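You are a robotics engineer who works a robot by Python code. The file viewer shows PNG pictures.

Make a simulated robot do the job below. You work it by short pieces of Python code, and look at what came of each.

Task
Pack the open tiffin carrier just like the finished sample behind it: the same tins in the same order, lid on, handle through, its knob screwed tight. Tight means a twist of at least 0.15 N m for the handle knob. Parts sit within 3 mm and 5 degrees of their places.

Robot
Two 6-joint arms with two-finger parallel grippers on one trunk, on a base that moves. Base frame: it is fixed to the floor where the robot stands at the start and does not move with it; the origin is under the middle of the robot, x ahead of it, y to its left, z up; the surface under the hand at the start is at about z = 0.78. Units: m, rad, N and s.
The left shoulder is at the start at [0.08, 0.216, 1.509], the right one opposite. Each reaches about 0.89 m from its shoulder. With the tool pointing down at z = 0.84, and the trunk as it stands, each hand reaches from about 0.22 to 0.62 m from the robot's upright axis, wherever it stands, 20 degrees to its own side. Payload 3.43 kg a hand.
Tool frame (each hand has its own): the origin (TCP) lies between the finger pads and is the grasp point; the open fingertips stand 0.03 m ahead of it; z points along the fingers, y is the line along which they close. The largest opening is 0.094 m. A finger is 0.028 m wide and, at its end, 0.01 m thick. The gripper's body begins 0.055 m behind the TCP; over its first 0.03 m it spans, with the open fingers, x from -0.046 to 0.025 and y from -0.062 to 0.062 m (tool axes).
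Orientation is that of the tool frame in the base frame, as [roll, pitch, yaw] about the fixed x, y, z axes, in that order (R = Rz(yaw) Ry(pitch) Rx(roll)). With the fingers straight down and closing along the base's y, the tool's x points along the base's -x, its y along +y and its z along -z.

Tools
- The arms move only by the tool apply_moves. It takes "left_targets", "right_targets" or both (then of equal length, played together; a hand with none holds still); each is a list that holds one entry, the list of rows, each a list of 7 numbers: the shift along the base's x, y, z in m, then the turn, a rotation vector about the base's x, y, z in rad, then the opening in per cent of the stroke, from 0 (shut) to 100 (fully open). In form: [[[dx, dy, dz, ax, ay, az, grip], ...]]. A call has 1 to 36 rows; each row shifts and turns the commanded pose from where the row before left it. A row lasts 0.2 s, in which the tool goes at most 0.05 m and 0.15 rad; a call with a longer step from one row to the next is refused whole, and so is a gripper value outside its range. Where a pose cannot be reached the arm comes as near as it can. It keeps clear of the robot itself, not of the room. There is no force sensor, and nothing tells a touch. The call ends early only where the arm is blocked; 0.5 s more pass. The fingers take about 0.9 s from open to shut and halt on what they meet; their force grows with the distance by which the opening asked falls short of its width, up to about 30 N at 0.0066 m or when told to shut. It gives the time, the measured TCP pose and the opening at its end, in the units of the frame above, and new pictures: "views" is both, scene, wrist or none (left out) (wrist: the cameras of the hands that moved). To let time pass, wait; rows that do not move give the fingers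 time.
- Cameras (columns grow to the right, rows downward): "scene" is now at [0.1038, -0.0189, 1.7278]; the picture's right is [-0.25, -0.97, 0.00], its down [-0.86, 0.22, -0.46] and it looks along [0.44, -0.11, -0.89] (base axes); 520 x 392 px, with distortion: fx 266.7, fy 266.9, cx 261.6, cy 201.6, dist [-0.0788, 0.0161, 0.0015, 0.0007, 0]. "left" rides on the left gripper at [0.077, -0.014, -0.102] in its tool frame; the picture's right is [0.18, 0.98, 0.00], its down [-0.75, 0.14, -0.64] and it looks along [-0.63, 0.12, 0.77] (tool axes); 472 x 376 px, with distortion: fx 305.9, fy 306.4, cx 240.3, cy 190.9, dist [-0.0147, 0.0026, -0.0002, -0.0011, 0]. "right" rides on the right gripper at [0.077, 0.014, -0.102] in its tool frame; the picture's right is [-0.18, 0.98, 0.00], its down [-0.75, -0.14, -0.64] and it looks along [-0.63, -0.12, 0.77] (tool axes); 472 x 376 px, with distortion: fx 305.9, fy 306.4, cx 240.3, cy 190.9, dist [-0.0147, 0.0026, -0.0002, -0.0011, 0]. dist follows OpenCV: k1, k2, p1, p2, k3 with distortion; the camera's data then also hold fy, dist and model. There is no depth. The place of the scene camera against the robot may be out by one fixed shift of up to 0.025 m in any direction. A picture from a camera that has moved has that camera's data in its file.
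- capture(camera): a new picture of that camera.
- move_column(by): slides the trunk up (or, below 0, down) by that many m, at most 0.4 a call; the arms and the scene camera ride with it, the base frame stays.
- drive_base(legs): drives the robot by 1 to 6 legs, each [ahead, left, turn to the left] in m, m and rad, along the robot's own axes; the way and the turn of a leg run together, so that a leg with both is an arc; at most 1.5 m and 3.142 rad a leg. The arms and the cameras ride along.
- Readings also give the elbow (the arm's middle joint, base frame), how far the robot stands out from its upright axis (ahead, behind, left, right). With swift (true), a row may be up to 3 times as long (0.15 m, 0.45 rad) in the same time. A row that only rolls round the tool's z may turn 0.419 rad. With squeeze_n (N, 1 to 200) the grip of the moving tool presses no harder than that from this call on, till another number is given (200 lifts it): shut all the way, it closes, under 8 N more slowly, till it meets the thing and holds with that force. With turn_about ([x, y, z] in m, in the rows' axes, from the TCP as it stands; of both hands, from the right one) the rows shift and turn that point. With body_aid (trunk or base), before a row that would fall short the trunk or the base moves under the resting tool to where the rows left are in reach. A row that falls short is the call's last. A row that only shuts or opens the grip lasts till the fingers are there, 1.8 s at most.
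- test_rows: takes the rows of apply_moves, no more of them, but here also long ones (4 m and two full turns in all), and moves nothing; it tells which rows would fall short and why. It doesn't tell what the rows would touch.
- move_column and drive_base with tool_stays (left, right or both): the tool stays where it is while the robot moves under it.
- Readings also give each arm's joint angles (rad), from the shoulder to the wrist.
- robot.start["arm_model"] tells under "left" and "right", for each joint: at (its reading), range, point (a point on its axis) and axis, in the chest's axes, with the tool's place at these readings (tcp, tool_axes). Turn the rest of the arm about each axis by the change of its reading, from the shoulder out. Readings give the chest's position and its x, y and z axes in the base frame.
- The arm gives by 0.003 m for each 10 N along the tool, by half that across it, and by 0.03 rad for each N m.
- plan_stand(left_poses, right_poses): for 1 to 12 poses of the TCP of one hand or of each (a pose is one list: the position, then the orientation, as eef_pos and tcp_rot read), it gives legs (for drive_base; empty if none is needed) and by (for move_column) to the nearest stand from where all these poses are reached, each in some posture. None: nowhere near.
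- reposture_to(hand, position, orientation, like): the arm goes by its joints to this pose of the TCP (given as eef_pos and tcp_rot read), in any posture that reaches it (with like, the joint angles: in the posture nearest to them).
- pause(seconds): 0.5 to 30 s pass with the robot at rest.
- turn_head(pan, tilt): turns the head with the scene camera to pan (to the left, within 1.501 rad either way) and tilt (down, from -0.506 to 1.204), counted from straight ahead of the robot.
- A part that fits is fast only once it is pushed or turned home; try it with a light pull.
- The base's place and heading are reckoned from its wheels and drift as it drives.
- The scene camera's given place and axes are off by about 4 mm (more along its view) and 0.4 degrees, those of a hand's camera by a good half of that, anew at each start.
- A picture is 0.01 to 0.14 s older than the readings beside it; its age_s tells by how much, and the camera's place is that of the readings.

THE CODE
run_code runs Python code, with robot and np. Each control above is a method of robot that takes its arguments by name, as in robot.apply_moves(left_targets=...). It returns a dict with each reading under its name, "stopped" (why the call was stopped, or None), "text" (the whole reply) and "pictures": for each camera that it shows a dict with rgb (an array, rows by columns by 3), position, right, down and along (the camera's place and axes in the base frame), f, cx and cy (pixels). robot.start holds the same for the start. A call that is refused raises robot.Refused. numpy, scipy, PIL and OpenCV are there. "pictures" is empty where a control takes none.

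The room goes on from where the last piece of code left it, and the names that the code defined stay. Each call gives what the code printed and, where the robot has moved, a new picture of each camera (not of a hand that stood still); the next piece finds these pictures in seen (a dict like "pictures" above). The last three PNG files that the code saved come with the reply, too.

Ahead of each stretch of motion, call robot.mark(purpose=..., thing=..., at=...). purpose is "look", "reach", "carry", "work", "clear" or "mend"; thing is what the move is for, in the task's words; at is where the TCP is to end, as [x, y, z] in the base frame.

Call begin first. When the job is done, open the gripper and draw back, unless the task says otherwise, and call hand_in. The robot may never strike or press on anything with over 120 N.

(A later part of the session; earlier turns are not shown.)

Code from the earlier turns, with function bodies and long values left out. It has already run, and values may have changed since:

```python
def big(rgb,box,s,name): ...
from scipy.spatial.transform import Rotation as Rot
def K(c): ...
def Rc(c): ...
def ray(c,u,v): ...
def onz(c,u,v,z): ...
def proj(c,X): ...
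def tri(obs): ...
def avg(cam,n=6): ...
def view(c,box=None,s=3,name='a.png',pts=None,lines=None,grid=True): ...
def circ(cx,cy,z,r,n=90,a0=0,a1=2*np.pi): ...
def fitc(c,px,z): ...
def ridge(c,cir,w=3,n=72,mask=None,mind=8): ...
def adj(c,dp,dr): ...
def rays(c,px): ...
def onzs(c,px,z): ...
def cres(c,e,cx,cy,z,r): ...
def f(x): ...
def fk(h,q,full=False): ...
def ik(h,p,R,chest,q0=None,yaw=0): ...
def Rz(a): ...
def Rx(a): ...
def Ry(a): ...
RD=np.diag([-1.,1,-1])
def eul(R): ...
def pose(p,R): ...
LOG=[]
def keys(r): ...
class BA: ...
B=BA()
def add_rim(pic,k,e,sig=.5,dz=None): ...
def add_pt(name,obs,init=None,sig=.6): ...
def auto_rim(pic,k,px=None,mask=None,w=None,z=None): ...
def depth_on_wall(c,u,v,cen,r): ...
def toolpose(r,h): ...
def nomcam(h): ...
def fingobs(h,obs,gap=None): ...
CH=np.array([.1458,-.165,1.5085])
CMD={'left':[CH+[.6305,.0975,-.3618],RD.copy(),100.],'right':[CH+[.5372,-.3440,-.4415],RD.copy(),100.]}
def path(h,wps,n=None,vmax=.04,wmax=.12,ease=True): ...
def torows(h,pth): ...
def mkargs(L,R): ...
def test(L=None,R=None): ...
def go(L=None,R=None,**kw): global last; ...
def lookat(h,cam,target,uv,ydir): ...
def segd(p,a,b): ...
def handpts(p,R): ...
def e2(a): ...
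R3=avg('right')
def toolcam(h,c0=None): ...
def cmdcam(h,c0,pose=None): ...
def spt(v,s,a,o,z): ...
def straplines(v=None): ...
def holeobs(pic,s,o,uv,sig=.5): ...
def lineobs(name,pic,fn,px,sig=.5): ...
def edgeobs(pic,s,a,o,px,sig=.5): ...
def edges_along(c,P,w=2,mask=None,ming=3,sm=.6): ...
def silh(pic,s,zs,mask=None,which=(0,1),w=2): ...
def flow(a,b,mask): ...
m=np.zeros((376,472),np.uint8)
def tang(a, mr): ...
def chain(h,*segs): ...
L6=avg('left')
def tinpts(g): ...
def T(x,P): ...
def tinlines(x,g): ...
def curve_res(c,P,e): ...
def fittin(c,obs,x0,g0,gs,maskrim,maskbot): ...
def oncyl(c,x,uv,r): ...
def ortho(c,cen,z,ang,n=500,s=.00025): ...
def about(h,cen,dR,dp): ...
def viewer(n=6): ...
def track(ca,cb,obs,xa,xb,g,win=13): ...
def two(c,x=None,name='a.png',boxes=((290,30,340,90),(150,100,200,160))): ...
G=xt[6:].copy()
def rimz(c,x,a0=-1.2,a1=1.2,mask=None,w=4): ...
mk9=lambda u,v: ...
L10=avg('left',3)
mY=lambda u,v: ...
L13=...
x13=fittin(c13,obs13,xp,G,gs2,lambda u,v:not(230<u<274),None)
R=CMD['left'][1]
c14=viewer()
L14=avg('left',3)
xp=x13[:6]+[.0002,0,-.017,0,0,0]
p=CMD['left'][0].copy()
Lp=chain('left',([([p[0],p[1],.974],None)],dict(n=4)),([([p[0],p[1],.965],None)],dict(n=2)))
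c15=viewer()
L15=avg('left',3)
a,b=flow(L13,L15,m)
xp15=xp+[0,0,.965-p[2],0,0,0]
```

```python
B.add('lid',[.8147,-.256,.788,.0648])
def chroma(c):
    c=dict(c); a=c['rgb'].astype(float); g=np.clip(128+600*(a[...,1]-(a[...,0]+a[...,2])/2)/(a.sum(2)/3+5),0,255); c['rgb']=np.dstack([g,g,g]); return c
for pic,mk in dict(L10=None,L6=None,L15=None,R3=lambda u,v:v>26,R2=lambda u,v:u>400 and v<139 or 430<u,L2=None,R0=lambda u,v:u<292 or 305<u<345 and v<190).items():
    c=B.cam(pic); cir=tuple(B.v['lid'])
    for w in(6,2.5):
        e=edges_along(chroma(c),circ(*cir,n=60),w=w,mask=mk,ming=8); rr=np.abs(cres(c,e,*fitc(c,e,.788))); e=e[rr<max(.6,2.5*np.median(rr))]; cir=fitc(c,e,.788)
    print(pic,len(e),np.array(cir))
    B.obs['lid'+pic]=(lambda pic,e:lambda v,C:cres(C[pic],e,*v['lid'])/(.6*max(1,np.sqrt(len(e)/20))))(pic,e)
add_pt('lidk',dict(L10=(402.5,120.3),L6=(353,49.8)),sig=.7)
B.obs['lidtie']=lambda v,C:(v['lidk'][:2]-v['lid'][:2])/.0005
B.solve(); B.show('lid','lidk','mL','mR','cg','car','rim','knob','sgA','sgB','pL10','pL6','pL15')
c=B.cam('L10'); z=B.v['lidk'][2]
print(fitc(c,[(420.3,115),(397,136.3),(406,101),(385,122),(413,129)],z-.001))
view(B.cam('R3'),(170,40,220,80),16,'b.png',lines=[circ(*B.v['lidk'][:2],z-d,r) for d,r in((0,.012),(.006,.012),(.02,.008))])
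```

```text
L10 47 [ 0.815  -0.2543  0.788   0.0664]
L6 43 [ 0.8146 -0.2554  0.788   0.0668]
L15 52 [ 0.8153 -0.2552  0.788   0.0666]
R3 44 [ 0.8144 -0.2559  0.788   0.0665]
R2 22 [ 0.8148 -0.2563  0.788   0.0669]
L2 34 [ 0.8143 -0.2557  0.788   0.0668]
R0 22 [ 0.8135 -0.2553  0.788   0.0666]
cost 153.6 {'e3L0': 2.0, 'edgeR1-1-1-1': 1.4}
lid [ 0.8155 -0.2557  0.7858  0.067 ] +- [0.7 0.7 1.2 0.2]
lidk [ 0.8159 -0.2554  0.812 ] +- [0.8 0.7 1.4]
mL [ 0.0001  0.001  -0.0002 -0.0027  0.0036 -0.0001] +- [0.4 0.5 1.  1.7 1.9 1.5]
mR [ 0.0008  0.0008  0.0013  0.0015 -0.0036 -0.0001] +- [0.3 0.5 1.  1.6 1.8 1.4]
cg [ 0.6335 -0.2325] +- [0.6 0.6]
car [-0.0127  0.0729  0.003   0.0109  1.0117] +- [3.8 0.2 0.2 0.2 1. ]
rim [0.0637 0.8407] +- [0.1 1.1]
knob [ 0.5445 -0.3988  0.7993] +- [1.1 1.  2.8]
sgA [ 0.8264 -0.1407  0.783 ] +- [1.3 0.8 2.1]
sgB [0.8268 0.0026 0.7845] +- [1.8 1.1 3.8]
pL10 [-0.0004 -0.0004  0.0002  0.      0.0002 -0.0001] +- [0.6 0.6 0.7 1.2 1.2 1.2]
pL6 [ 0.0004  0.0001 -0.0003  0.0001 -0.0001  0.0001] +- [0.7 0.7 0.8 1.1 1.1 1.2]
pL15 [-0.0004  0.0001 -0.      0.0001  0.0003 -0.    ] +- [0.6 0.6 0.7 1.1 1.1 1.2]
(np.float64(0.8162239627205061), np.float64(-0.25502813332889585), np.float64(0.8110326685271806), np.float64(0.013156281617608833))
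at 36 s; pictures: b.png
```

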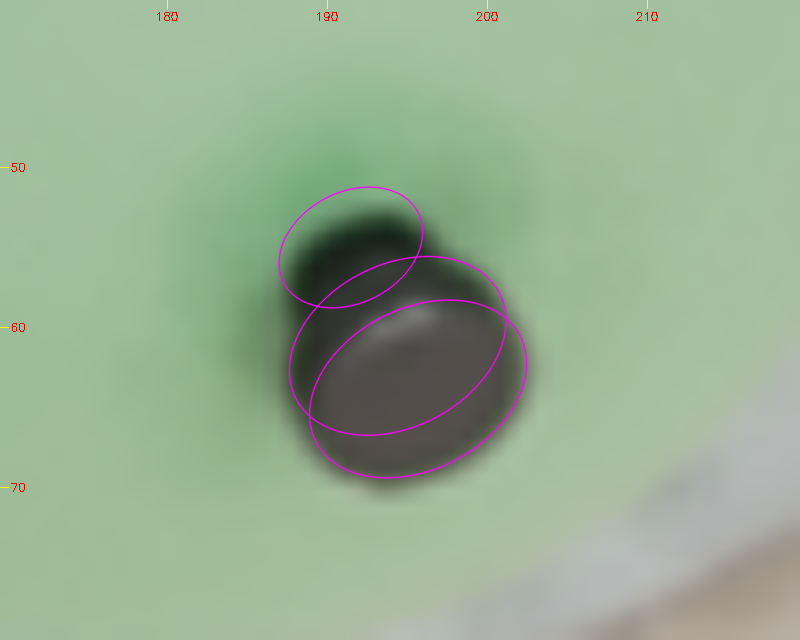

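```python
B.add('rod',[-.1055,-.102,.812,.0057])  # y at x=.352, y at x=.52, z, radius
def rodobs(pic,side,px):
    px=np.array(px,float)
    def f(v,C):
        y0,y1,z,r=v['rod']; a=np.array([.352,y0,z]); d=np.array([.168,y1-y0,0]); d/=np.linalg.norm(d)
        c=C[pic]; rr=rays(c,px); n=np.cross(d,rr); n/=np.linalg.norm(n,axis=1)[:,None]
        return (np.abs(n@(a-c['position']))-r)/.0006
    B.obs[f'rod{pic}{side}']=f
rodobs('L11',0,[(3,162.3),(45,181.5),(70,193.2),(95,205.3)]);rodobs('L11',1,[(5,176.5),(35,190.8),(55,200.5)])
B.obs['rodtie']=lambda v,C:np.r_[v['htip'][1]-v['rod'][1],v['htip'][2]-v['rod'][2],v['hhead'][1]-v['rod'][0],v['hhead'][2]-v['rod'][2]]/.0005
B.solve(); B.show('rod','htip','hhead')
hx,hy=B.v['hhead'][:2]; hyaw=np.degrees(np.arctan2(B.v['rod'][1]-B.v['rod'][0],.168)); print(hyaw)
for z in(1.06,1.04,1.02): print(z,ik('left',[hx,hy,z],Rz(hyaw)@RD,CH)[:2])
print(ik('left',[hx,hy,.824],Rz(hyaw)@RD,CH-[0,0,.19]))
print(ik('right',[.8156,-.2556,.83],RD,CH-[0,0,.19]))
p,R,_=CMD['left']; p=p.copy()
CMDs=list(CMD['left']); CMD['left']=[p,R,20.]
Lp=path('left',[(p+[0,0,.04],None),(p+[.006,.012,.07],None),([.68,-.11,1.04],Rz(-85)@RD),([.52,-.05,1.025],Rz(-40)@RD,50),([hx,hy,1.03],Rz(hyaw)@RD,65)],vmax=.045,wmax=.135)
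CMD['left']=CMDs
n=len(Lp); Rp=[tuple(CMD['right'])]*6+path('right',[([.63,-.27,1.125],Ry(-20)@RD,80),([.8156,-.2556,1.085],RD,50)],n=n-6)
print(n); test(Lp,Rp)
```

```text
cost 158.9 {'e3L0': 2.0, 'edgeR1-1-1-1': 1.4, 'rodL110': 1.4}
rod [-0.1075 -0.0997  0.8063  0.0065] +- [1.7 1.5 1.7 0.3]
htip [ 0.5237 -0.0999  0.8063] +- [1.7 1.4 1.7]
hhead [ 0.3546 -0.1073  0.8063] +- [1.8 1.7 1.7]
2.6492939866036918
1.06 (array([-0.8852, -0.3833,  0.    ,  2.4034,  0.0003, -2.0071,  0.9315]), np.float64(0.003079438553410821))
1.04 (array([-0.8852, -0.3916,  0.    ,  2.3485,  0.0003, -1.9571,  0.9315]), np.float64(8.400823837383445e-11))
1.02 (array([-0.8852, -0.4064,  0.    ,  2.2939,  0.0003, -1.8877,  0.9315]), np.float64(9.112184806293848e-11))
(array([-0.8852, -0.41  ,  0.    ,  2.2771,  0.0003, -1.8673,  0.9315]), np.float64(9.286007714139007e-12), array([[ 0.2253,  0.0507,  1.4206],
       [ 0.2254,  0.0507,  1.3187],
       [ 0.198 ,  0.0842,  1.219 ],
       [ 0.1555,  0.1362,  0.9716],
       [ 0.2239,  0.0526,  0.9659],
       [ 0.3547, -0.1073,  1.029 ],
       [ 0.3547, -0.1073,  0.959 ]]))
(array([-0.2087,  0.8182,  0.    ,  0.6701,  0.0001, -1.4884,  0.2087]), np.float64(2.5704160483308423e-11), array([[ 0.2253, -0.3805,  1.4206],
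       [ 0.2254, -0.3805,  1.3187],
       [ 0.303 , -0.3641,  1.2444],
       [ 0.509 , -0.3205,  1.098 ],
       [ 0.6051, -0.3001,  1.0528],
       [ 0.8157, -0.2556,  1.035 ],
       [ 0.8157, -0.2556,  0.965 ]]))
18
every row is in reach
at 36 s; pictures: scene
```

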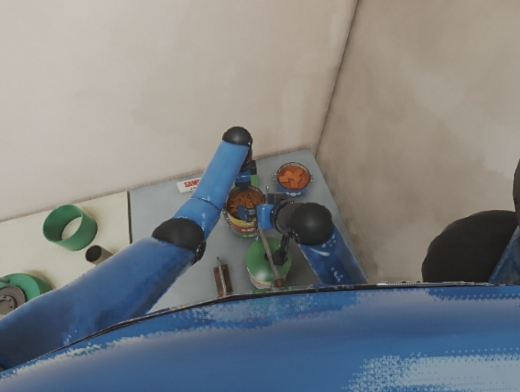

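```python
OBS={'strapR':(spt(B.v,-1,0,0,1.012)[0],spt(B.v,-1,0,0,.8)[0],.011),'strapL':(spt(B.v,1,0,0,1.012)[0],spt(B.v,1,0,0,.8)[0],.011),
     'sampleH':(np.array([.345,-.266,1.012]),np.array([.522,-.255,1.012]),.018),'sample':(np.array([.435,-.26,.92]),np.array([.435,-.26,.8]),.075)}
def ssd(a,b,c,d):
    t=np.linspace(0,1,40)[:,None]; P=a+(b-a)*t; return min(segd(p,c,d) for p in P)
def armclear(pts):
    caps=[(pts[4],pts[5],.037),(pts[3],pts[4],.052),(pts[2],pts[3],.06),(pts[5],pts[6],.045)]
    return {k:round(min(ssd(a,b,c,d)-r-r2 for a,b,r in caps),3) for k,(c,d,r2) in OBS.items()}
def leanR(az,th,camlow):
    # wrist displaced towards azimuth az; closing axis level
    a=np.r_[e2(az),0]; z=-(np.sin(np.radians(th))*a+np.cos(np.radians(th))*np.array([0,0,1.])); x=np.cos(np.radians(th))*a-np.sin(np.radians(th))*np.array([0,0,1.])
    if not camlow: x=-x
    return np.array([x,np.cross(z,x),z]).T
for az,th in[(180,0),(180,15),(225,15),(270,15),(225,25),(250,25),(270,25),(250,30)]:
    R=leanR(az,th,True); tip=np.array([.8157,-.2556,.802 if th<20 else .8035]); P=tip-.03*R[:,2]
    for dz in np.arange(0,.3,.002):
        q,e,pts=ik('right',P,R,CH-[0,0,dz],q0=[0,.8,0,.5,0,-1.2,0])
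        if e<1e-4 and q[3]>.42: break
    print(az,th,round(dz,3),np.round(q,2),armclear(pts))
```

```text
180 0 0.158 [-0.21  0.89  0.    0.43  0.   -1.32  0.21] {'strapR': np.float64(0.018), 'strapL': np.float64(0.098), 'sampleH': np.float64(0.055), 'sample': np.float64(0.118)}
180 15 0.072 [-0.23  0.72  0.    0.44 -0.08 -0.91  0.27] {'strapR': np.float64(0.023), 'strapL': np.float64(0.084), 'sampleH': np.float64(0.05), 'sample': np.float64(0.109)}
225 15 0.084 [-0.15  0.75  0.    0.43  0.19 -0.97 -0.73] {'strapR': np.float64(0.023), 'strapL': np.float64(0.121), 'sampleH': np.float64(0.065), 'sample': np.float64(0.12)}
270 15 0.148 [-0.11  0.86  0.    0.43  0.27 -1.27 -1.54] {'strapR': np.float64(0.024), 'strapL': np.float64(0.133), 'sampleH': np.float64(0.072), 'sample': np.float64(0.126)}
225 25 0.058 [-0.11  0.67  0.    0.44  0.38 -0.8  -0.9 ] {'strapR': np.float64(0.014), 'strapL': np.float64(0.135), 'sampleH': np.float64(0.069), 'sample': np.float64(0.114)}
250 25 0.102 [-0.06  0.76  0.    0.43  0.46 -1.06 -1.37] {'strapR': np.float64(0.03), 'strapL': np.float64(0.157), 'sampleH': np.float64(0.078), 'sample': np.float64(0.124)}
270 25 0.156 [-0.04  0.85  0.    0.44  0.45 -1.3  -1.65] {'strapR': np.float64(0.027), 'strapL': np.float64(0.153), 'sampleH': np.float64(0.081), 'sample': np.float64(0.125)}
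250 30 0.102 [-0.03  0.74  0.    0.43  0.57 -1.04 -1.46] {'strapR': np.float64(0.034), 'strapL': np.float64(0.167), 'sampleH': np.float64(0.081), 'sample': np.float64(0.121)}
at 36 s; pictures: none, as the robot has not moved
```

```python
Rlid=leanR(255,20,True); tipL=np.array([.8157,-.2556,.803]); Plid=tipL-.03*Rlid[:,2]
for dz in(.115,.12,.125,.13):
    q,e,pts=ik('right',Plid,Rlid,CH-[0,0,dz],q0=[0,.8,0,.5,0,-1.2,-1]); print(dz,round(e,4),np.round(q,2),armclear(pts))
print('cam',Plid+Rlid@[.077,.014,-.102],Plid)
def handclear(p,R):
    hp=handpts(p,R); return {k:round(min(segd(x,c,d) for x in hp)-r,3) for k,(c,d,r) in OBS.items()}
DZ=.122
p,R,_=CMD['left']; p=p.copy()
CMDs=list(CMD['left']); CMD['left']=[p,R,20.]
Lp=path('left',[(p+[0,0,.04],None),(p+[.006,.012,.07],None),([.68,-.11,1.04],Rz(-85)@RD),([.52,-.05,1.01],Rz(-40)@RD,50),([hx,hy,.82+DZ],Rz(hyaw)@RD,65)],vmax=.045,wmax=.135)
CMD['left']=CMDs
n=len(Lp); Rp=[tuple(CMD['right'])]*4+path('right',[([.64,-.29,1.125],leanR(210,25,True),80),([.785,-.285,1.07],leanR(245,21,True),60),(Plid+[0,0,DZ],Rlid,52)],vmax=.045,wmax=.135)
print(len(Lp),len(Rp)); test(Lp,Rp)
qr=last['right_joint angles']
for i,w in enumerate(Rp):
    qr,e,pts=ik('right',w[0],w[1],CH,q0=qr); wl=Lp[min(i,n-1)]; pl=ik('left',wl[0],wl[1],CH)[2]
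    print(i,np.round(w[0],3),np.round(qr,2),'hand',min(handclear(*w[:2]).values()),'arm',min(armclear(pts).values()),'lefthand',min(handclear(*wl[:2]).values()),'mutual',round(min(segd(x,pl[4],pl[5]) for x in handpts(*w[:2]))-.037,3))
```

```text
0.115 0.0 [-0.08  0.8   0.    0.42  0.37 -1.12 -1.37] {'strapR': np.float64(0.03), 'strapL': np.float64(0.148), 'sampleH': np.float64(0.077), 'sample': np.float64(0.128)}
0.12 0.0 [-0.08  0.78  0.    0.48  0.36 -1.16 -1.35] {'strapR': np.float64(0.025), 'strapL': np.float64(0.146), 'sampleH': np.float64(0.071), 'sample': np.float64(0.12)}
0.125 0.0 [-0.08  0.76  0.    0.54  0.35 -1.2  -1.34] {'strapR': np.float64(0.02), 'strapL': np.float64(0.145), 'sampleH': np.float64(0.066), 'sample': np.float64(0.113)}
0.13 0.0 [-0.08  0.74  0.    0.58  0.35 -1.22 -1.33] {'strapR': np.float64(0.017), 'strapL': np.float64(0.144), 'sampleH': np.float64(0.061), 'sample': np.float64(0.106)}
cam [ 0.7718 -0.3655  0.9007] [ 0.813  -0.2655  0.8312]
18 18
every row is in reach
0 [ 0.51  -0.263  1.129] [-0.38 -0.43  0.    2.51  0.02 -1.41  0.48] hand 0.069 arm 0.162 lefthand 0.029 mutual 0.045
1 [ 0.51  -0.263  1.129] [-0.38 -0.43  0.    2.51  0.02 -1.41  0.48] hand 0.069 arm 0.162 lefthand 0.044 mutual 0.053
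2 [ 0.51  -0.263  1.129] [-0.38 -0.43  0.    2.51  0.02 -1.41  0.48] hand 0.069 arm 0.162 lefthand 0.017 mutual 0.071
3 [ 0.51  -0.263  1.129] [-0.38 -0.43  0.    2.51  0.02 -1.41  0.48] hand 0.069 arm 0.162 lefthand -0.003 mutual 0.096
4 [ 0.521 -0.267  1.129] [-0.33 -0.38  0.    2.49  0.06 -1.46  0.38] hand 0.074 arm 0.161 lefthand 0.018 mutual 0.119
5 [ 0.545 -0.275  1.129] [-0.24 -0.28  0.    2.44  0.12 -1.56  0.19] hand 0.088 arm 0.14 lefthand 0.032 mutual 0.127
6 [ 0.57  -0.282  1.128] [-0.19 -0.18  0.    2.37  0.16 -1.65  0.04] hand 0.081 arm 0.126 lefthand 0.049 mutual 0.129
7 [ 0.595 -0.286  1.127] [-0.16 -0.08  0.    2.29  0.17 -1.72 -0.1 ] hand 0.074 arm 0.119 lefthand 0.068 mutual 0.129
8 [ 0.621 -0.289  1.126] [-0.14  0.02  0.    2.2   0.17 -1.77 -0.23] hand 0.076 arm 0.112 lefthand 0.089 mutual 0.135
9 [ 0.649 -0.29   1.124] [-0.13  0.11  0.    2.1   0.18 -1.8  -0.36] hand 0.087 arm 0.103 lefthand 0.104 mutual 0.152
10 [ 0.681 -0.29   1.119] [-0.1   0.2   0.    1.96  0.23 -1.8  -0.49] hand 0.085 arm 0.104 lefthand 0.109 mutual 0.181
11 [ 0.716 -0.289  1.11 ] [-0.08  0.3   0.    1.79  0.27 -1.77 -0.64] hand 0.083 arm 0.114 lefthand 0.097 mutual 0.217
12 [ 0.748 -0.288  1.097] [-0.06  0.39  0.    1.61  0.3  -1.73 -0.78] hand 0.088 arm 0.128 lefthand 0.084 mutual 0.256
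13 [ 0.774 -0.286  1.081] [-0.06  0.48  0.    1.42  0.31 -1.68 -0.93] hand 0.096 arm 0.143 lefthand 0.071 mutual 0.293
14 [ 0.791 -0.284  1.061] [-0.06  0.54  0.    1.25  0.32 -1.62 -1.06] hand 0.102 arm 0.152 lefthand 0.059 mutual 0.324
15 [ 0.803 -0.278  1.025] [-0.06  0.6   0.    1.05  0.33 -1.5  -1.15] hand 0.102 arm 0.145 lefthand 0.048 mutual 0.353
16 [ 0.811 -0.27   0.979] [-0.08  0.68  0.    0.75  0.34 -1.32 -1.27] hand 0.097 arm 0.134 lefthand 0.041 mutual 0.382
17 [ 0.813 -0.266  0.953] [-0.08  0.77  0.    0.51  0.36 -1.18 -1.35] hand 0.097 arm 0.126 lefthand 0.04 mutual 0.396
at 36 s; pictures: scene
```

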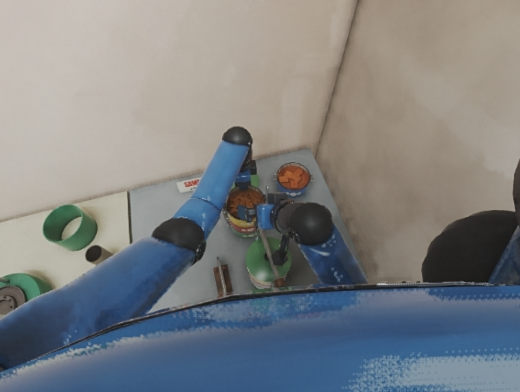

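```python
DZ=.118
robot.mark(purpose='clear',thing='yellow tin',at=[float(p[0]+.006),float(p[1]+.012),float(p[2]+.07)])
go([(p,R,20.)])
c16=viewer(); print(rimz(c16,xp15+[0,0,.002,0,0,0],mask=lambda u,v:not(200<u<250),w=2))
Lp=path('left',[(p+[0,0,.04],None),(p+[.006,.012,.07],None),([.68,-.11,1.04],Rz(-85)@RD),([.52,-.05,1.01],Rz(-40)@RD,50),([hx,hy,.82+DZ],Rz(hyaw)@RD,65)],vmax=.045,wmax=.135)
Rp=[tuple(CMD['right'])]*4+path('right',[([.64,-.29,1.125],leanR(210,25,True),80),([.785,-.285,1.07],leanR(245,21,True),60),(Plid+[0,0,DZ],Rlid,52)],vmax=.045,wmax=.135)
robot.mark(purpose='reach',thing='lid (right hand) and handle (left hand)',at=[float(a) for a in Plid])
go(Lp,Rp)
L17=avg('left');R17=avg('right');S17=avg('scene')
B.pic('L17',L17,'L');B.pic('R17',R17,'R');B.pic('S17',S17,'S')
view(cmdcam('left',L17),(100,0,380,240),4,'a.png',pts=[B.v['hhead'],B.v['htip']])
view(cmdcam('right',R17),None,2,'b.png',lines=[circ(*B.v['lid']),circ(*B.v['lidk'],.013)])
view(S17,(200,150,320,270),8,'c.png')
```

```text
left at [ 0.6975 -0.2425  0.9685] err mm [ 0.4 -2.4  3.5] mrad [-0.4 -3.4  0.3] w 0.0189 q [-0.553, 0.625, 0.0, 0.862, 0.003, -1.492, -1.131]
t 36.4 trunk [-0.84, 0.0]
(array([ 0.6327, -0.2325,  0.9526]), 24, np.float64(9.7))
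Traceback (most recent call last):
  File "code48", line 9, in <module>
    go(Lp,Rp)
    ~~^^^^^^^
  File "code13", line 45, in go
    r=robot.apply_moves(**mkargs(L,R),**kw); last=r; LOG.append(keys(r))
Refused: row 4 steps farther than a row can; nothing moved
at 36 s; pictures: scene, left
```

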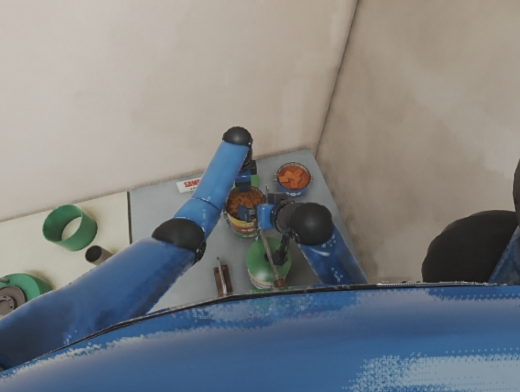

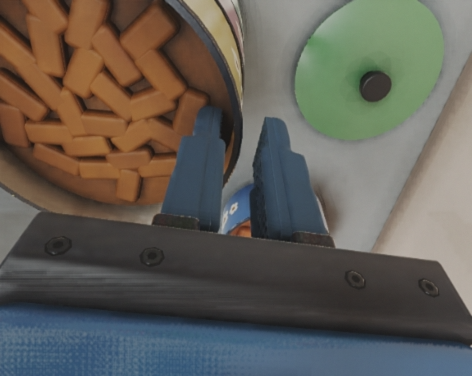

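```python
_path=path
def path(h,wps,n=None,**kw):
    out=_path(h,wps,n=n,**kw)
    while True:
        r=np.array(torows(h,out))
        if np.linalg.norm(r[:,:3],axis=1).max()<.0495 and np.linalg.norm(r[:,3:6],axis=1).max()<.148: return out
        out=_path(h,wps,n=len(out)+1,**kw)
print(ik('left',*CMD['left'][:2],CH)[0], fk('left',last['left_joint angles'])[0]+CH)
Lp=path('left',[(p+[0,0,.04],None),(p+[.006,.012,.07],None),([.68,-.11,1.04],Rz(-85)@RD),([.52,-.05,1.01],Rz(-40)@RD,50),([hx,hy,.82+DZ],Rz(hyaw)@RD,65)],vmax=.045,wmax=.135)
Rp=[tuple(CMD['right'])]*4+path('right',[([.64,-.29,1.125],leanR(210,25,True),80),([.785,-.285,1.07],leanR(245,21,True),60),(Plid+[0,0,DZ],Rlid,52)],vmax=.045,wmax=.135)
print(len(Lp),len(Rp))
go(Lp,Rp)
L17=avg('left');R17=avg('right');S17=avg('scene')
B.pic('L17',L17,'L');B.pic('R17',R17,'R');B.pic('S17',S17,'S')
view(B.cam('L17'),(100,0,380,240),4,'a.png',pts=[B.v['hhead'],B.v['htip']])
view(B.cam('R17'),None,2,'b.png',lines=[circ(*B.v['lid']),circ(*B.v['lidk'],.013)])
view(S17,(200,150,320,270),8,'c.png')
```

```text
[-0.551   0.6303  0.      0.8425  0.0044 -1.4821 -1.1333] [ 0.697  -0.241   0.9681]
19 18
left at [ 0.3553 -0.1067  0.9382] err mm [0.7 0.6 0.2] mrad [-0.6  1.  -4.6] w 0.0613 q [-0.89, -0.424, 0.0, 2.049, 0.002, -1.623, 0.934]
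right at [ 0.8147 -0.2638  0.9488] err mm [ 1.7  1.7 -0.4] mrad [-3.8  1.6  1.8] w 0.0488 q [-0.087, 0.794, 0.0, 0.445, 0.358, -1.145, -1.36]
t 41.5 trunk [-0.84, 0.0]
at 42 s; pictures: scene, right, left, a.png, b.png, c.png
```

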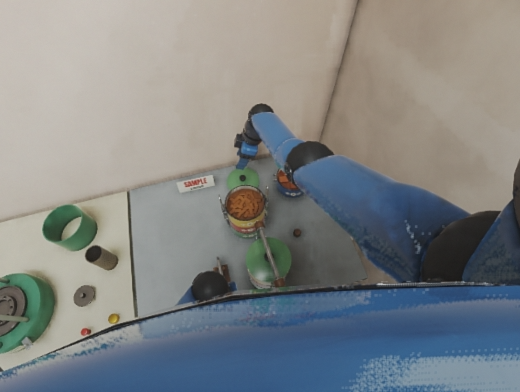

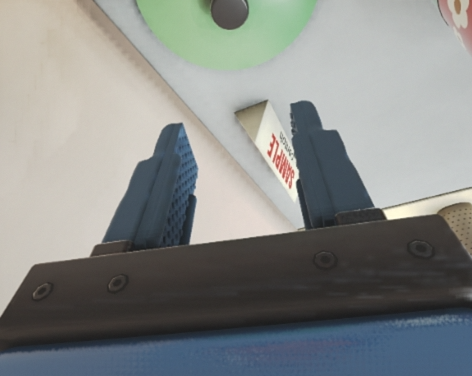

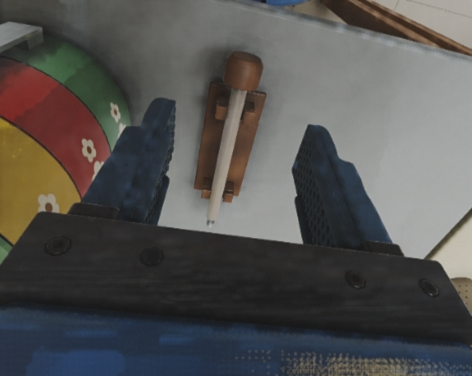

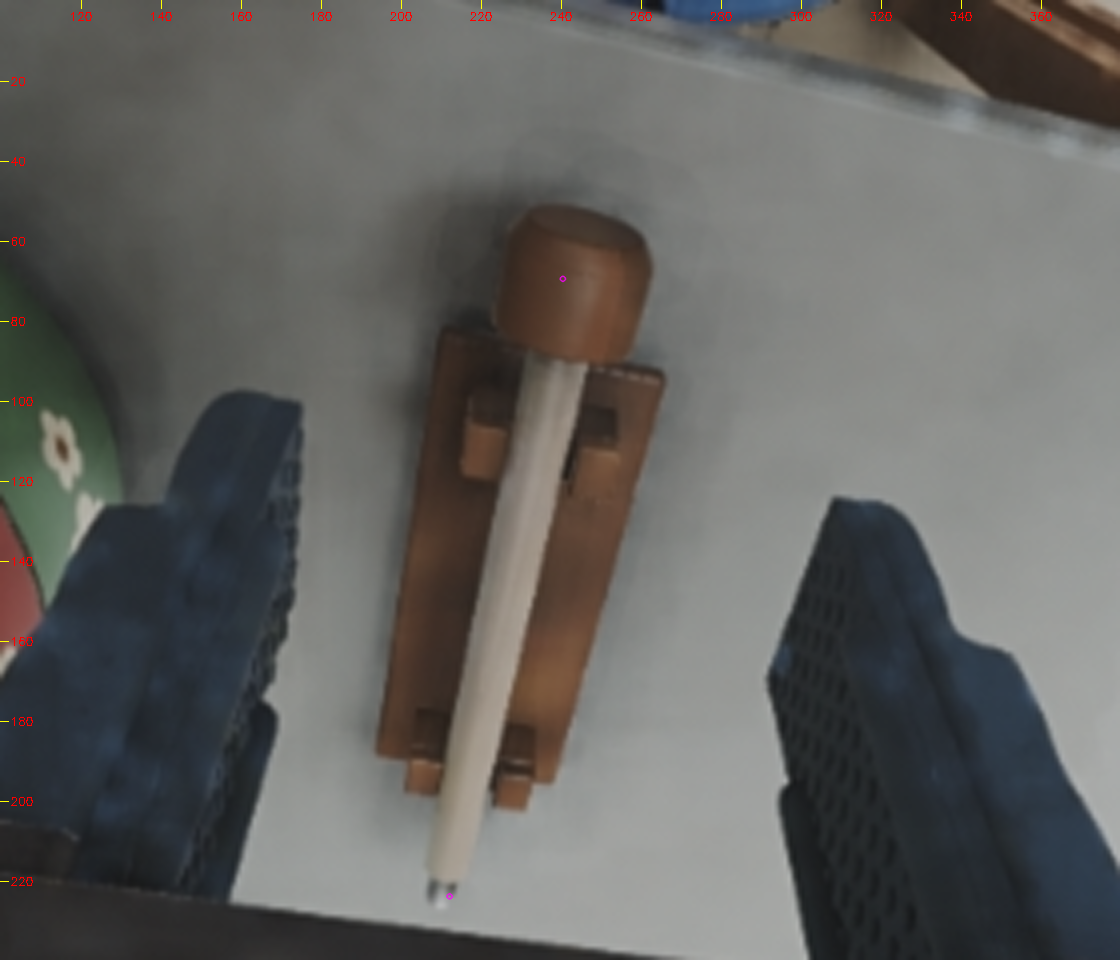

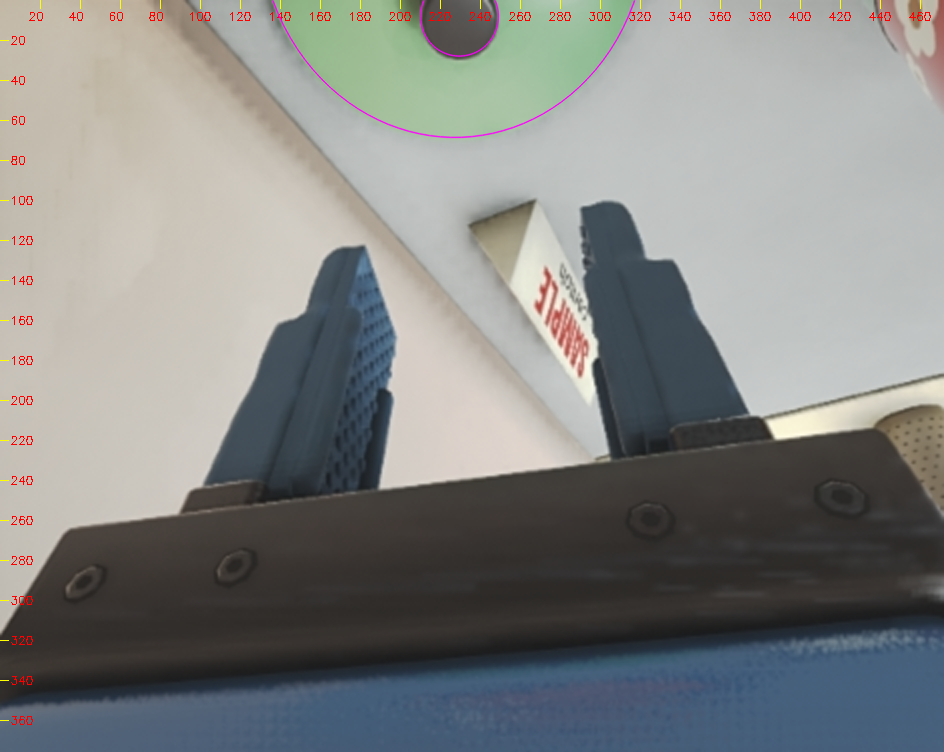

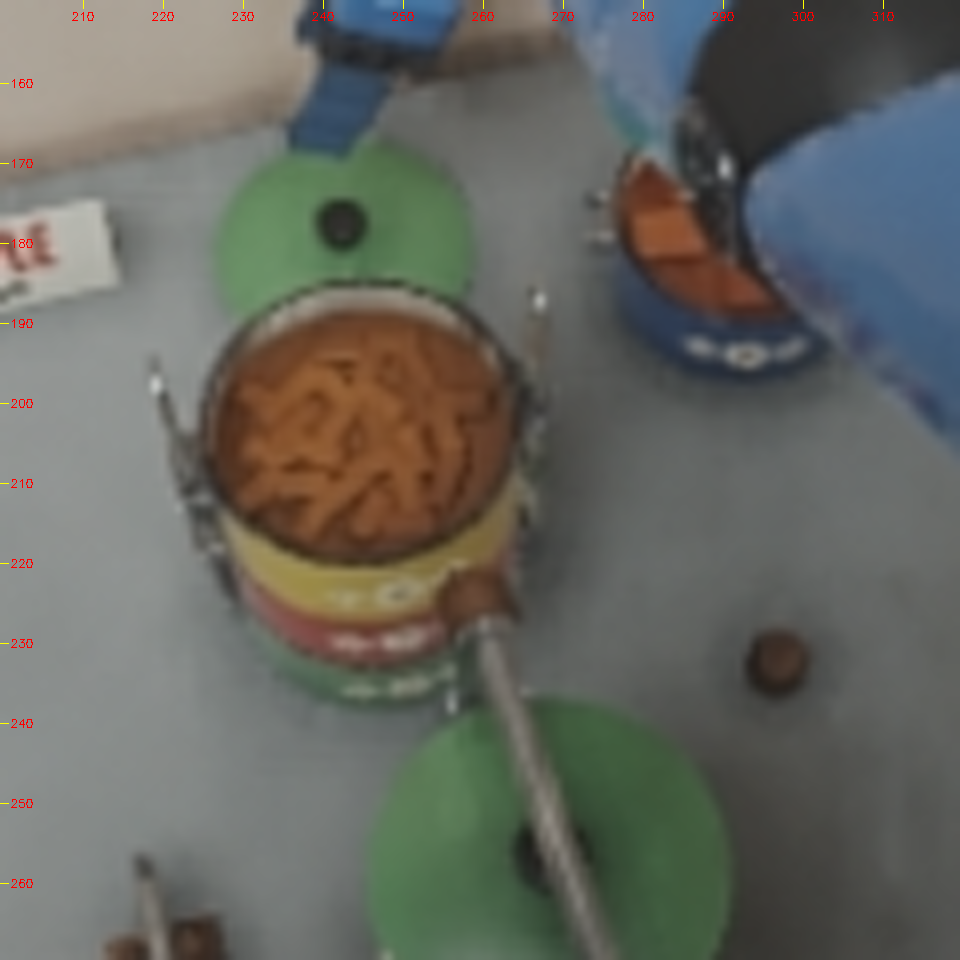

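```python
view(L17,(205,40,280,125),11,'a.png');view(L17,(185,170,245,235),14,'b.png');view(L17,(0,0,140,240),4,'c.png')
```

```text
at 42 s; pictures: a.png, b.png, c.png
```

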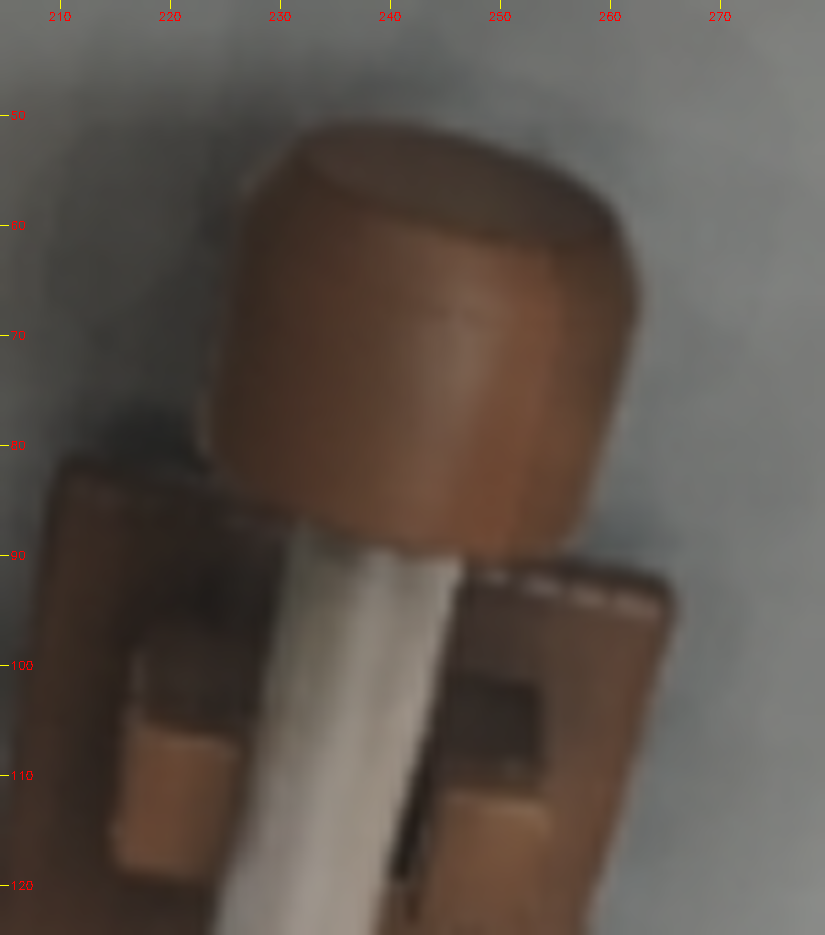

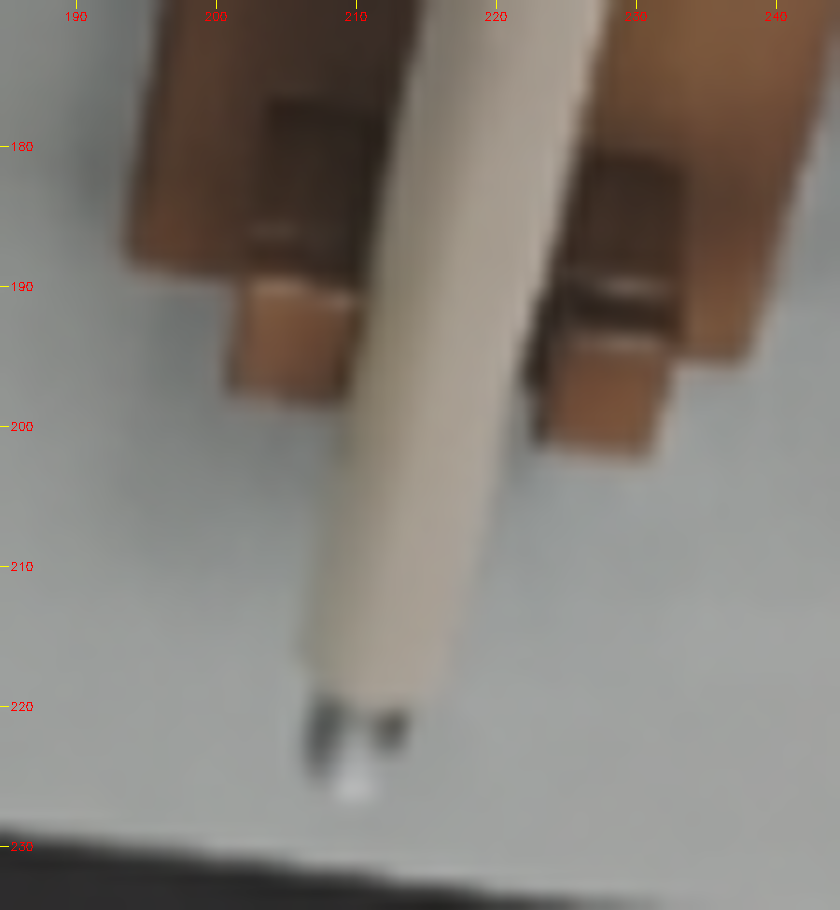

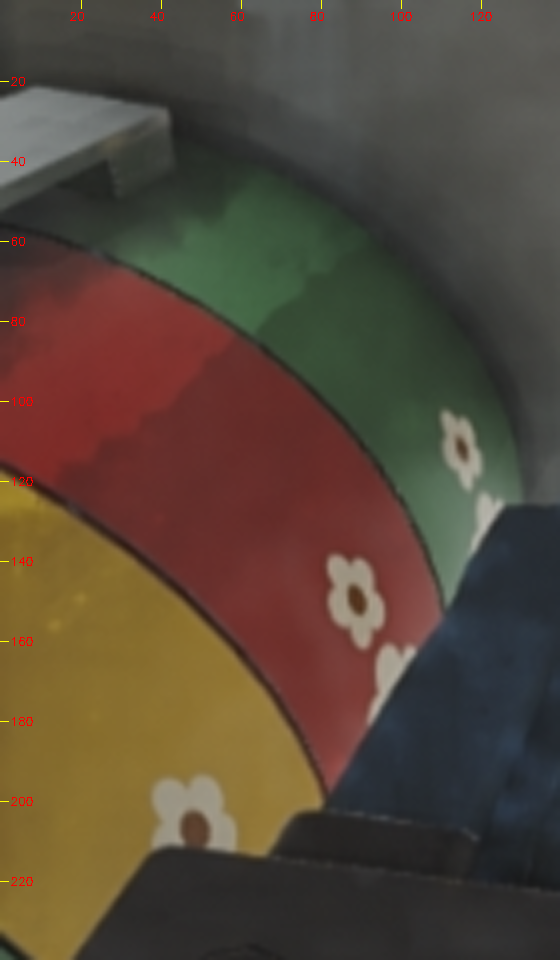

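```python
rodobs('L17',0,[(229.9,95),(224.6,120),(214.2,172),(210.4,192)]);rodobs('L17',1,[(245.7,95),(240.3,117),(227.3,172),(223,190),(217.5,214)])
add_pt('bd1',dict(L17=(266,93.5),L11=(26.5,140.3)),sig=.8);add_pt('bd2',dict(L17=(237.8,195.7),L11=(131.3,199)),sig=.8)
add_pt('htip',dict(L17=(209.3,225.3)),sig=1)
c=B.cam('R17')
e=edges_along(chroma(c),circ(*B.v['lid'],n=80),w=3,ming=8); B.obs['lidR17']=(lambda e:lambda v,C:cres(C['R17'],e,*v['lid'])/.8)(e)
add_pt('sgD',dict(R17=(255.3,148.3))) if False else None
add_pt('knob',dict(S17=(296.9,231.7)),sig=.8)
B.solve(); B.show('rod','htip','hhead','bd1','bd2','lid','lidk','pL17','pR17','knob')
c=B.cam('L17'); z=B.v['rod'][2]
for nm,uv,zz in [('end face centre',(246,56.3),z),('side R far',(257,88.5),z),('side R near',(262.7,66.5),z),('side L near',(226.8,58.5),z),('side L far',(223,80),z),('top inner edge',(240,89.3),z+.014),('shoulder',(211,220),z+.005),('tip',(209.3,226.8),z+.002),('tipw1',(206.3,223),z),('tipw2',(213.7,222),z)]:
    print(nm,onz(c,*uv,zz))
for h,pic in(('left','L17'),('right','R17')):
    print(h,'true-cmd cam pos mm',np.round((B.cam(pic)['position']-cmdcam(h,L17)['position'])*1000,1),np.round(1000*Rot.from_matrix(Rc(B.cam(pic))@Rc(cmdcam(h,L17)).T).as_rotvec(),1))
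```

```text
cost 166.3 {'e3L0': 2.0, 'edgeR1-1-1-1': 1.4, 'rodL110': 2.4}
rod [-0.105  -0.1016  0.8075  0.0062] +- [0.9 0.9 1.3 0.2]
htip [ 0.5243 -0.1016  0.8076] +- [1.4 0.9 1.4]
hhead [ 0.3547 -0.1051  0.8075] +- [1.8 0.9 1.4]
bd1 [ 0.3764 -0.0789  0.7848] +- [0.9 1.  1.6]
bd2 [ 0.4946 -0.0767  0.7858] +- [1.1 1.1 1.7]
lid [ 0.8156 -0.2555  0.7863  0.067 ] +- [0.6 0.5 1.  0.2]
lidk [ 0.816  -0.2552  0.8125] +- [0.7 0.6 1.2]
pL17 [-0.0002  0.0003 -0.0002  0.0001  0.0001  0.0005] +- [0.8 0.8 0.9 1.2 1.2 1.2]
pR17 [-0.0004 -0.0004 -0.0005 -0.0002  0.0002  0.    ] +- [0.7 0.8 0.8 1.2 1.2 1.2]
knob [ 0.5447 -0.3987  0.7998] +- [1.  0.9 2.8]
end face centre [ 0.344  -0.1049  0.8075]
side R far [ 0.3653 -0.0908  0.8075]
side R near [ 0.3482 -0.0911  0.8075]
side L near [ 0.3487 -0.1182  0.8075]
side L far [ 0.3648 -0.1179  0.8075]
top inner edge [ 0.3635 -0.1049  0.8215]
shoulder [ 0.5117 -0.1018  0.8125]
tip [ 0.5257 -0.1015  0.8095]
tipw1 [ 0.5226 -0.1055  0.8075]
tipw2 [ 0.5192 -0.0979  0.8075]
left true-cmd cam pos mm [-0.2 -0.3 -0.2] [-1.6  1.7 -3.1]
right true-cmd cam pos mm [1.6 3.  1.6] [-4.5  5.5  2.6]
at 42 s; pictures: none, as the robot has not moved
```

```python
def truetool(h,pic):
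    c=B.cam(pic); t=toolcam(h); R=Rc(c)@Rc(t).T; return c['position']-R@t['position'],R
for h,pic in(('left','L17'),('right','R17')):
    p_,R_=truetool(h,pic); print(h,p_,p_+.03*R_[:,2],CMD[h][0])
def column(by):
    global last,CH
    z0=last['chest position'][2]
    r=robot.move_column(by=by); last=r; LOG.append(keys(r)); print(r['stopped'],r['chest position'],r['trunk travel left (down, up)'],r['time_s'])
    CH=CH+[0,0,by]
    for h in CMD:
        CMD[h][0]=CMD[h][0]+[0,0,by]; pm,Rm=toolpose(r,h); print(h,pm,np.round((pm-CMD[h][0])*1000,1),r[h+'_gripper_width'],r[h+'_joint angles'])
column(-DZ)
L18=avg('left');R18=avg('right');S18=avg('scene')
def rodlines(p,d,up=np.array([0,0,1.])):
    # p: centre of the head's inner face, d: direction to the tip
    d=np.array(d)/np.linalg.norm(d); a=np.cross(d,up); a/=np.linalg.norm(a); b=np.cross(a,d); t=np.linspace(0,2*np.pi,30)[:,None]
    ring=lambda s,r:p+s*d+r*(np.cos(t)*a+np.sin(t)*b)
    return [ring(-.0205,.011),ring(-.0165,.0137),ring(0,.0137),ring(.148,.006),ring(.161,.004),np.array([p,p+.161*d])]
hd=np.r_[e2(1.15),0]; hp0=np.array([.3645,-.1048,.8075])
view(B.fix(L18,'L'),(100,40,380,260),4,'a.png',lines=rodlines(hp0,hd))
view(B.fix(R18,'R'),(100,20,380,260),4,'b.png',lines=[circ(*B.v['lid']),circ(*B.v['lidk'],.013)])
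```

```text
left [ 0.3543 -0.108   0.9376] [ 0.3542 -0.1081  0.9076] [ 0.3546 -0.1073  0.938 ]
right [ 0.814  -0.2627  0.9502] [ 0.8165 -0.2529  0.9219] [ 0.813  -0.2655  0.9492]
None [0.146, -0.1645, 1.39] [-0.722, 0.118] 43.5
left [ 0.3532 -0.1085  0.82  ] [-1.4 -1.2  0. ] 0.0613 [-0.89, -0.424, 0.0, 2.051, 0.002, -1.625, 0.934]
right [ 0.8138 -0.2641  0.8322] [0.8 1.4 1. ] 0.0488 [-0.087, 0.787, 0.0, 0.464, 0.356, -1.154, -1.354]
at 43 s; pictures: scene, right, left, a.png, b.png
```

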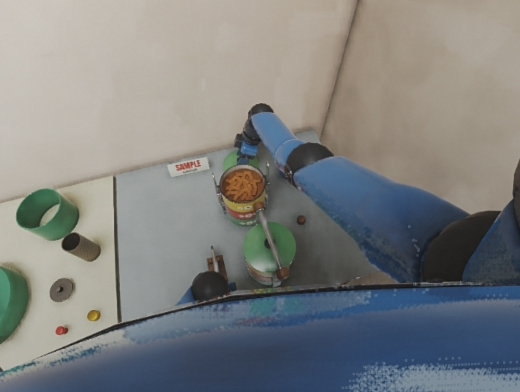

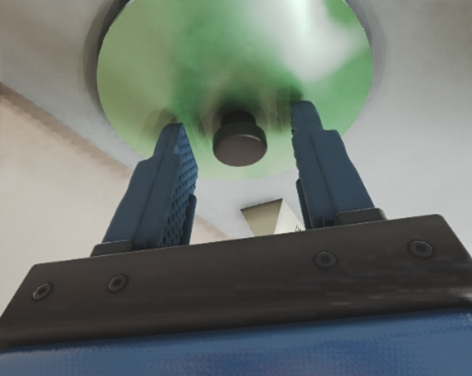

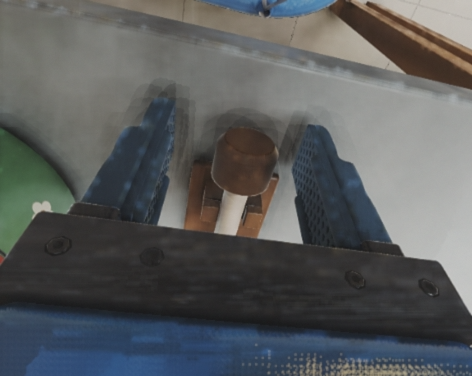

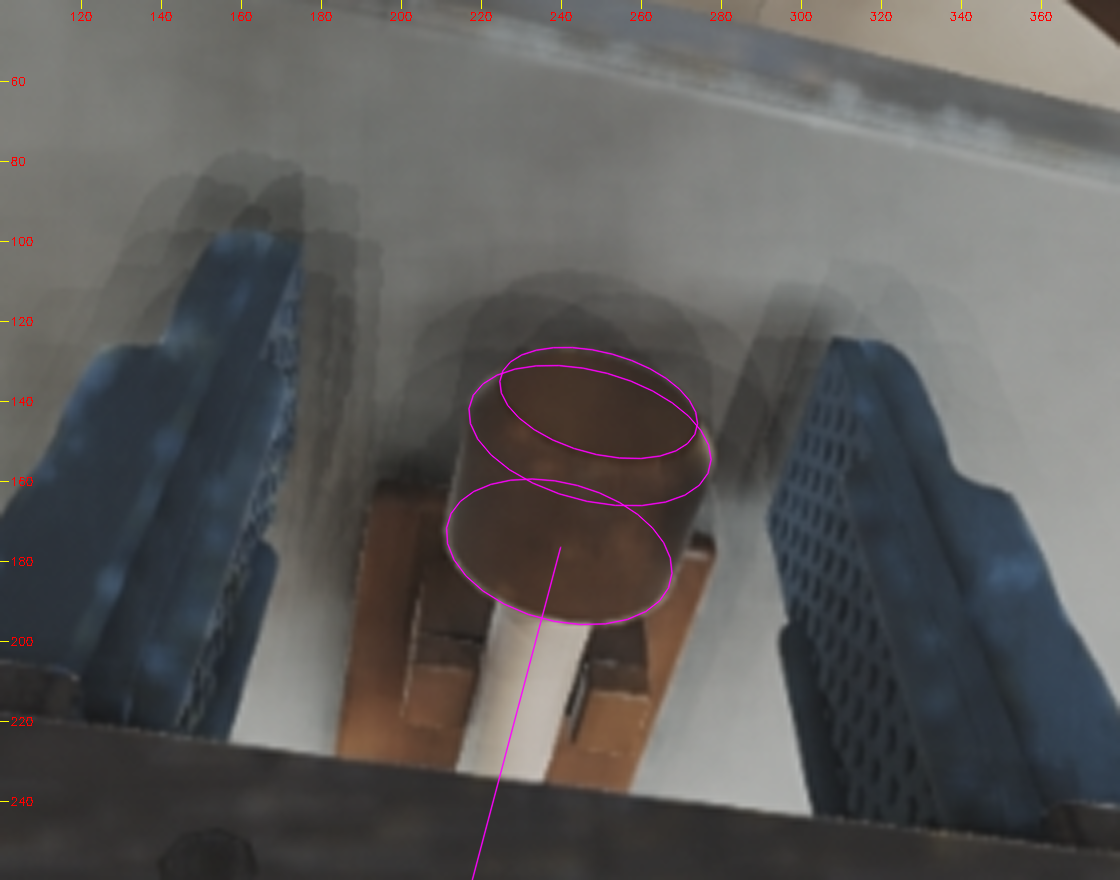

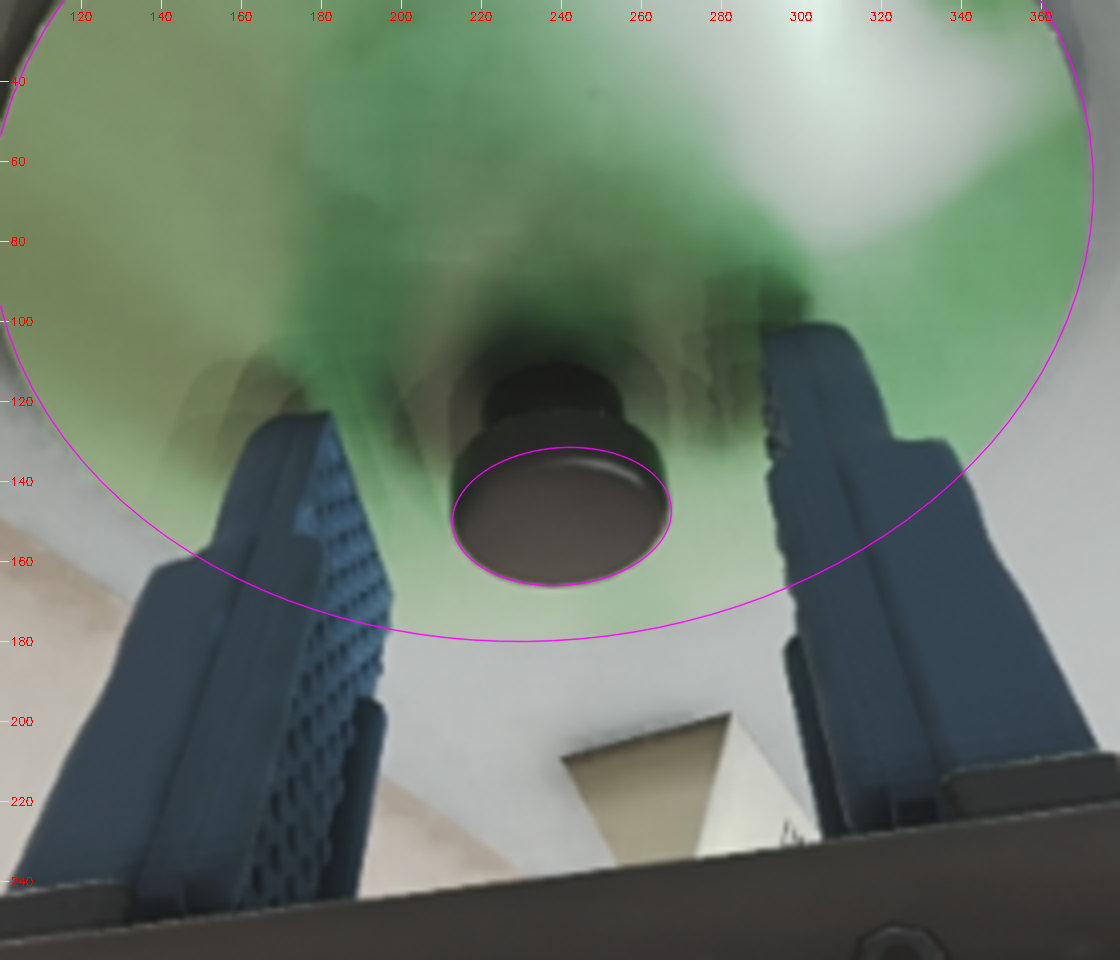

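```python
pl=CMD['left'][0]+[.0022,.0032,0]; Rl=Rz(1.3)@RD
pr=CMD['right'][0]+[-.0004,-.001,-.0015]
go([(pl,Rl,45.),(pl,Rl,0.)],[(pr,Rlid,38.),(pr,Rlid,0.)])
L19=avg('left');R19=avg('right')
view(B.fix(L19,'L'),(160,80,320,250),6,'a.png',lines=rodlines(hp0,hd))
view(B.fix(R19,'R'),(80,0,400,240),3,'b.png',lines=[circ(*B.v['lid']),circ(*B.v['lidk'],.013)])
```

```text
left at [ 0.3573 -0.1049  0.8196] err mm [ 0.5 -0.8 -0.4] mrad [-2.6  0.9  0.9] w 0.0268 q [-0.871, -0.424, 0.0, 2.051, 0.002, -1.623, 0.897]
right at [ 0.8135 -0.2662  0.8303] err mm [0.9 0.3 0.6] mrad [-3.8  1.6  1.8] w 0.0247 q [-0.087, 0.799, 0.0, 0.429, 0.36, -1.134, -1.365]
t 45.0 trunk [-0.722, 0.118]
at 45 s; pictures: scene, right, left, a.png, b.png
```

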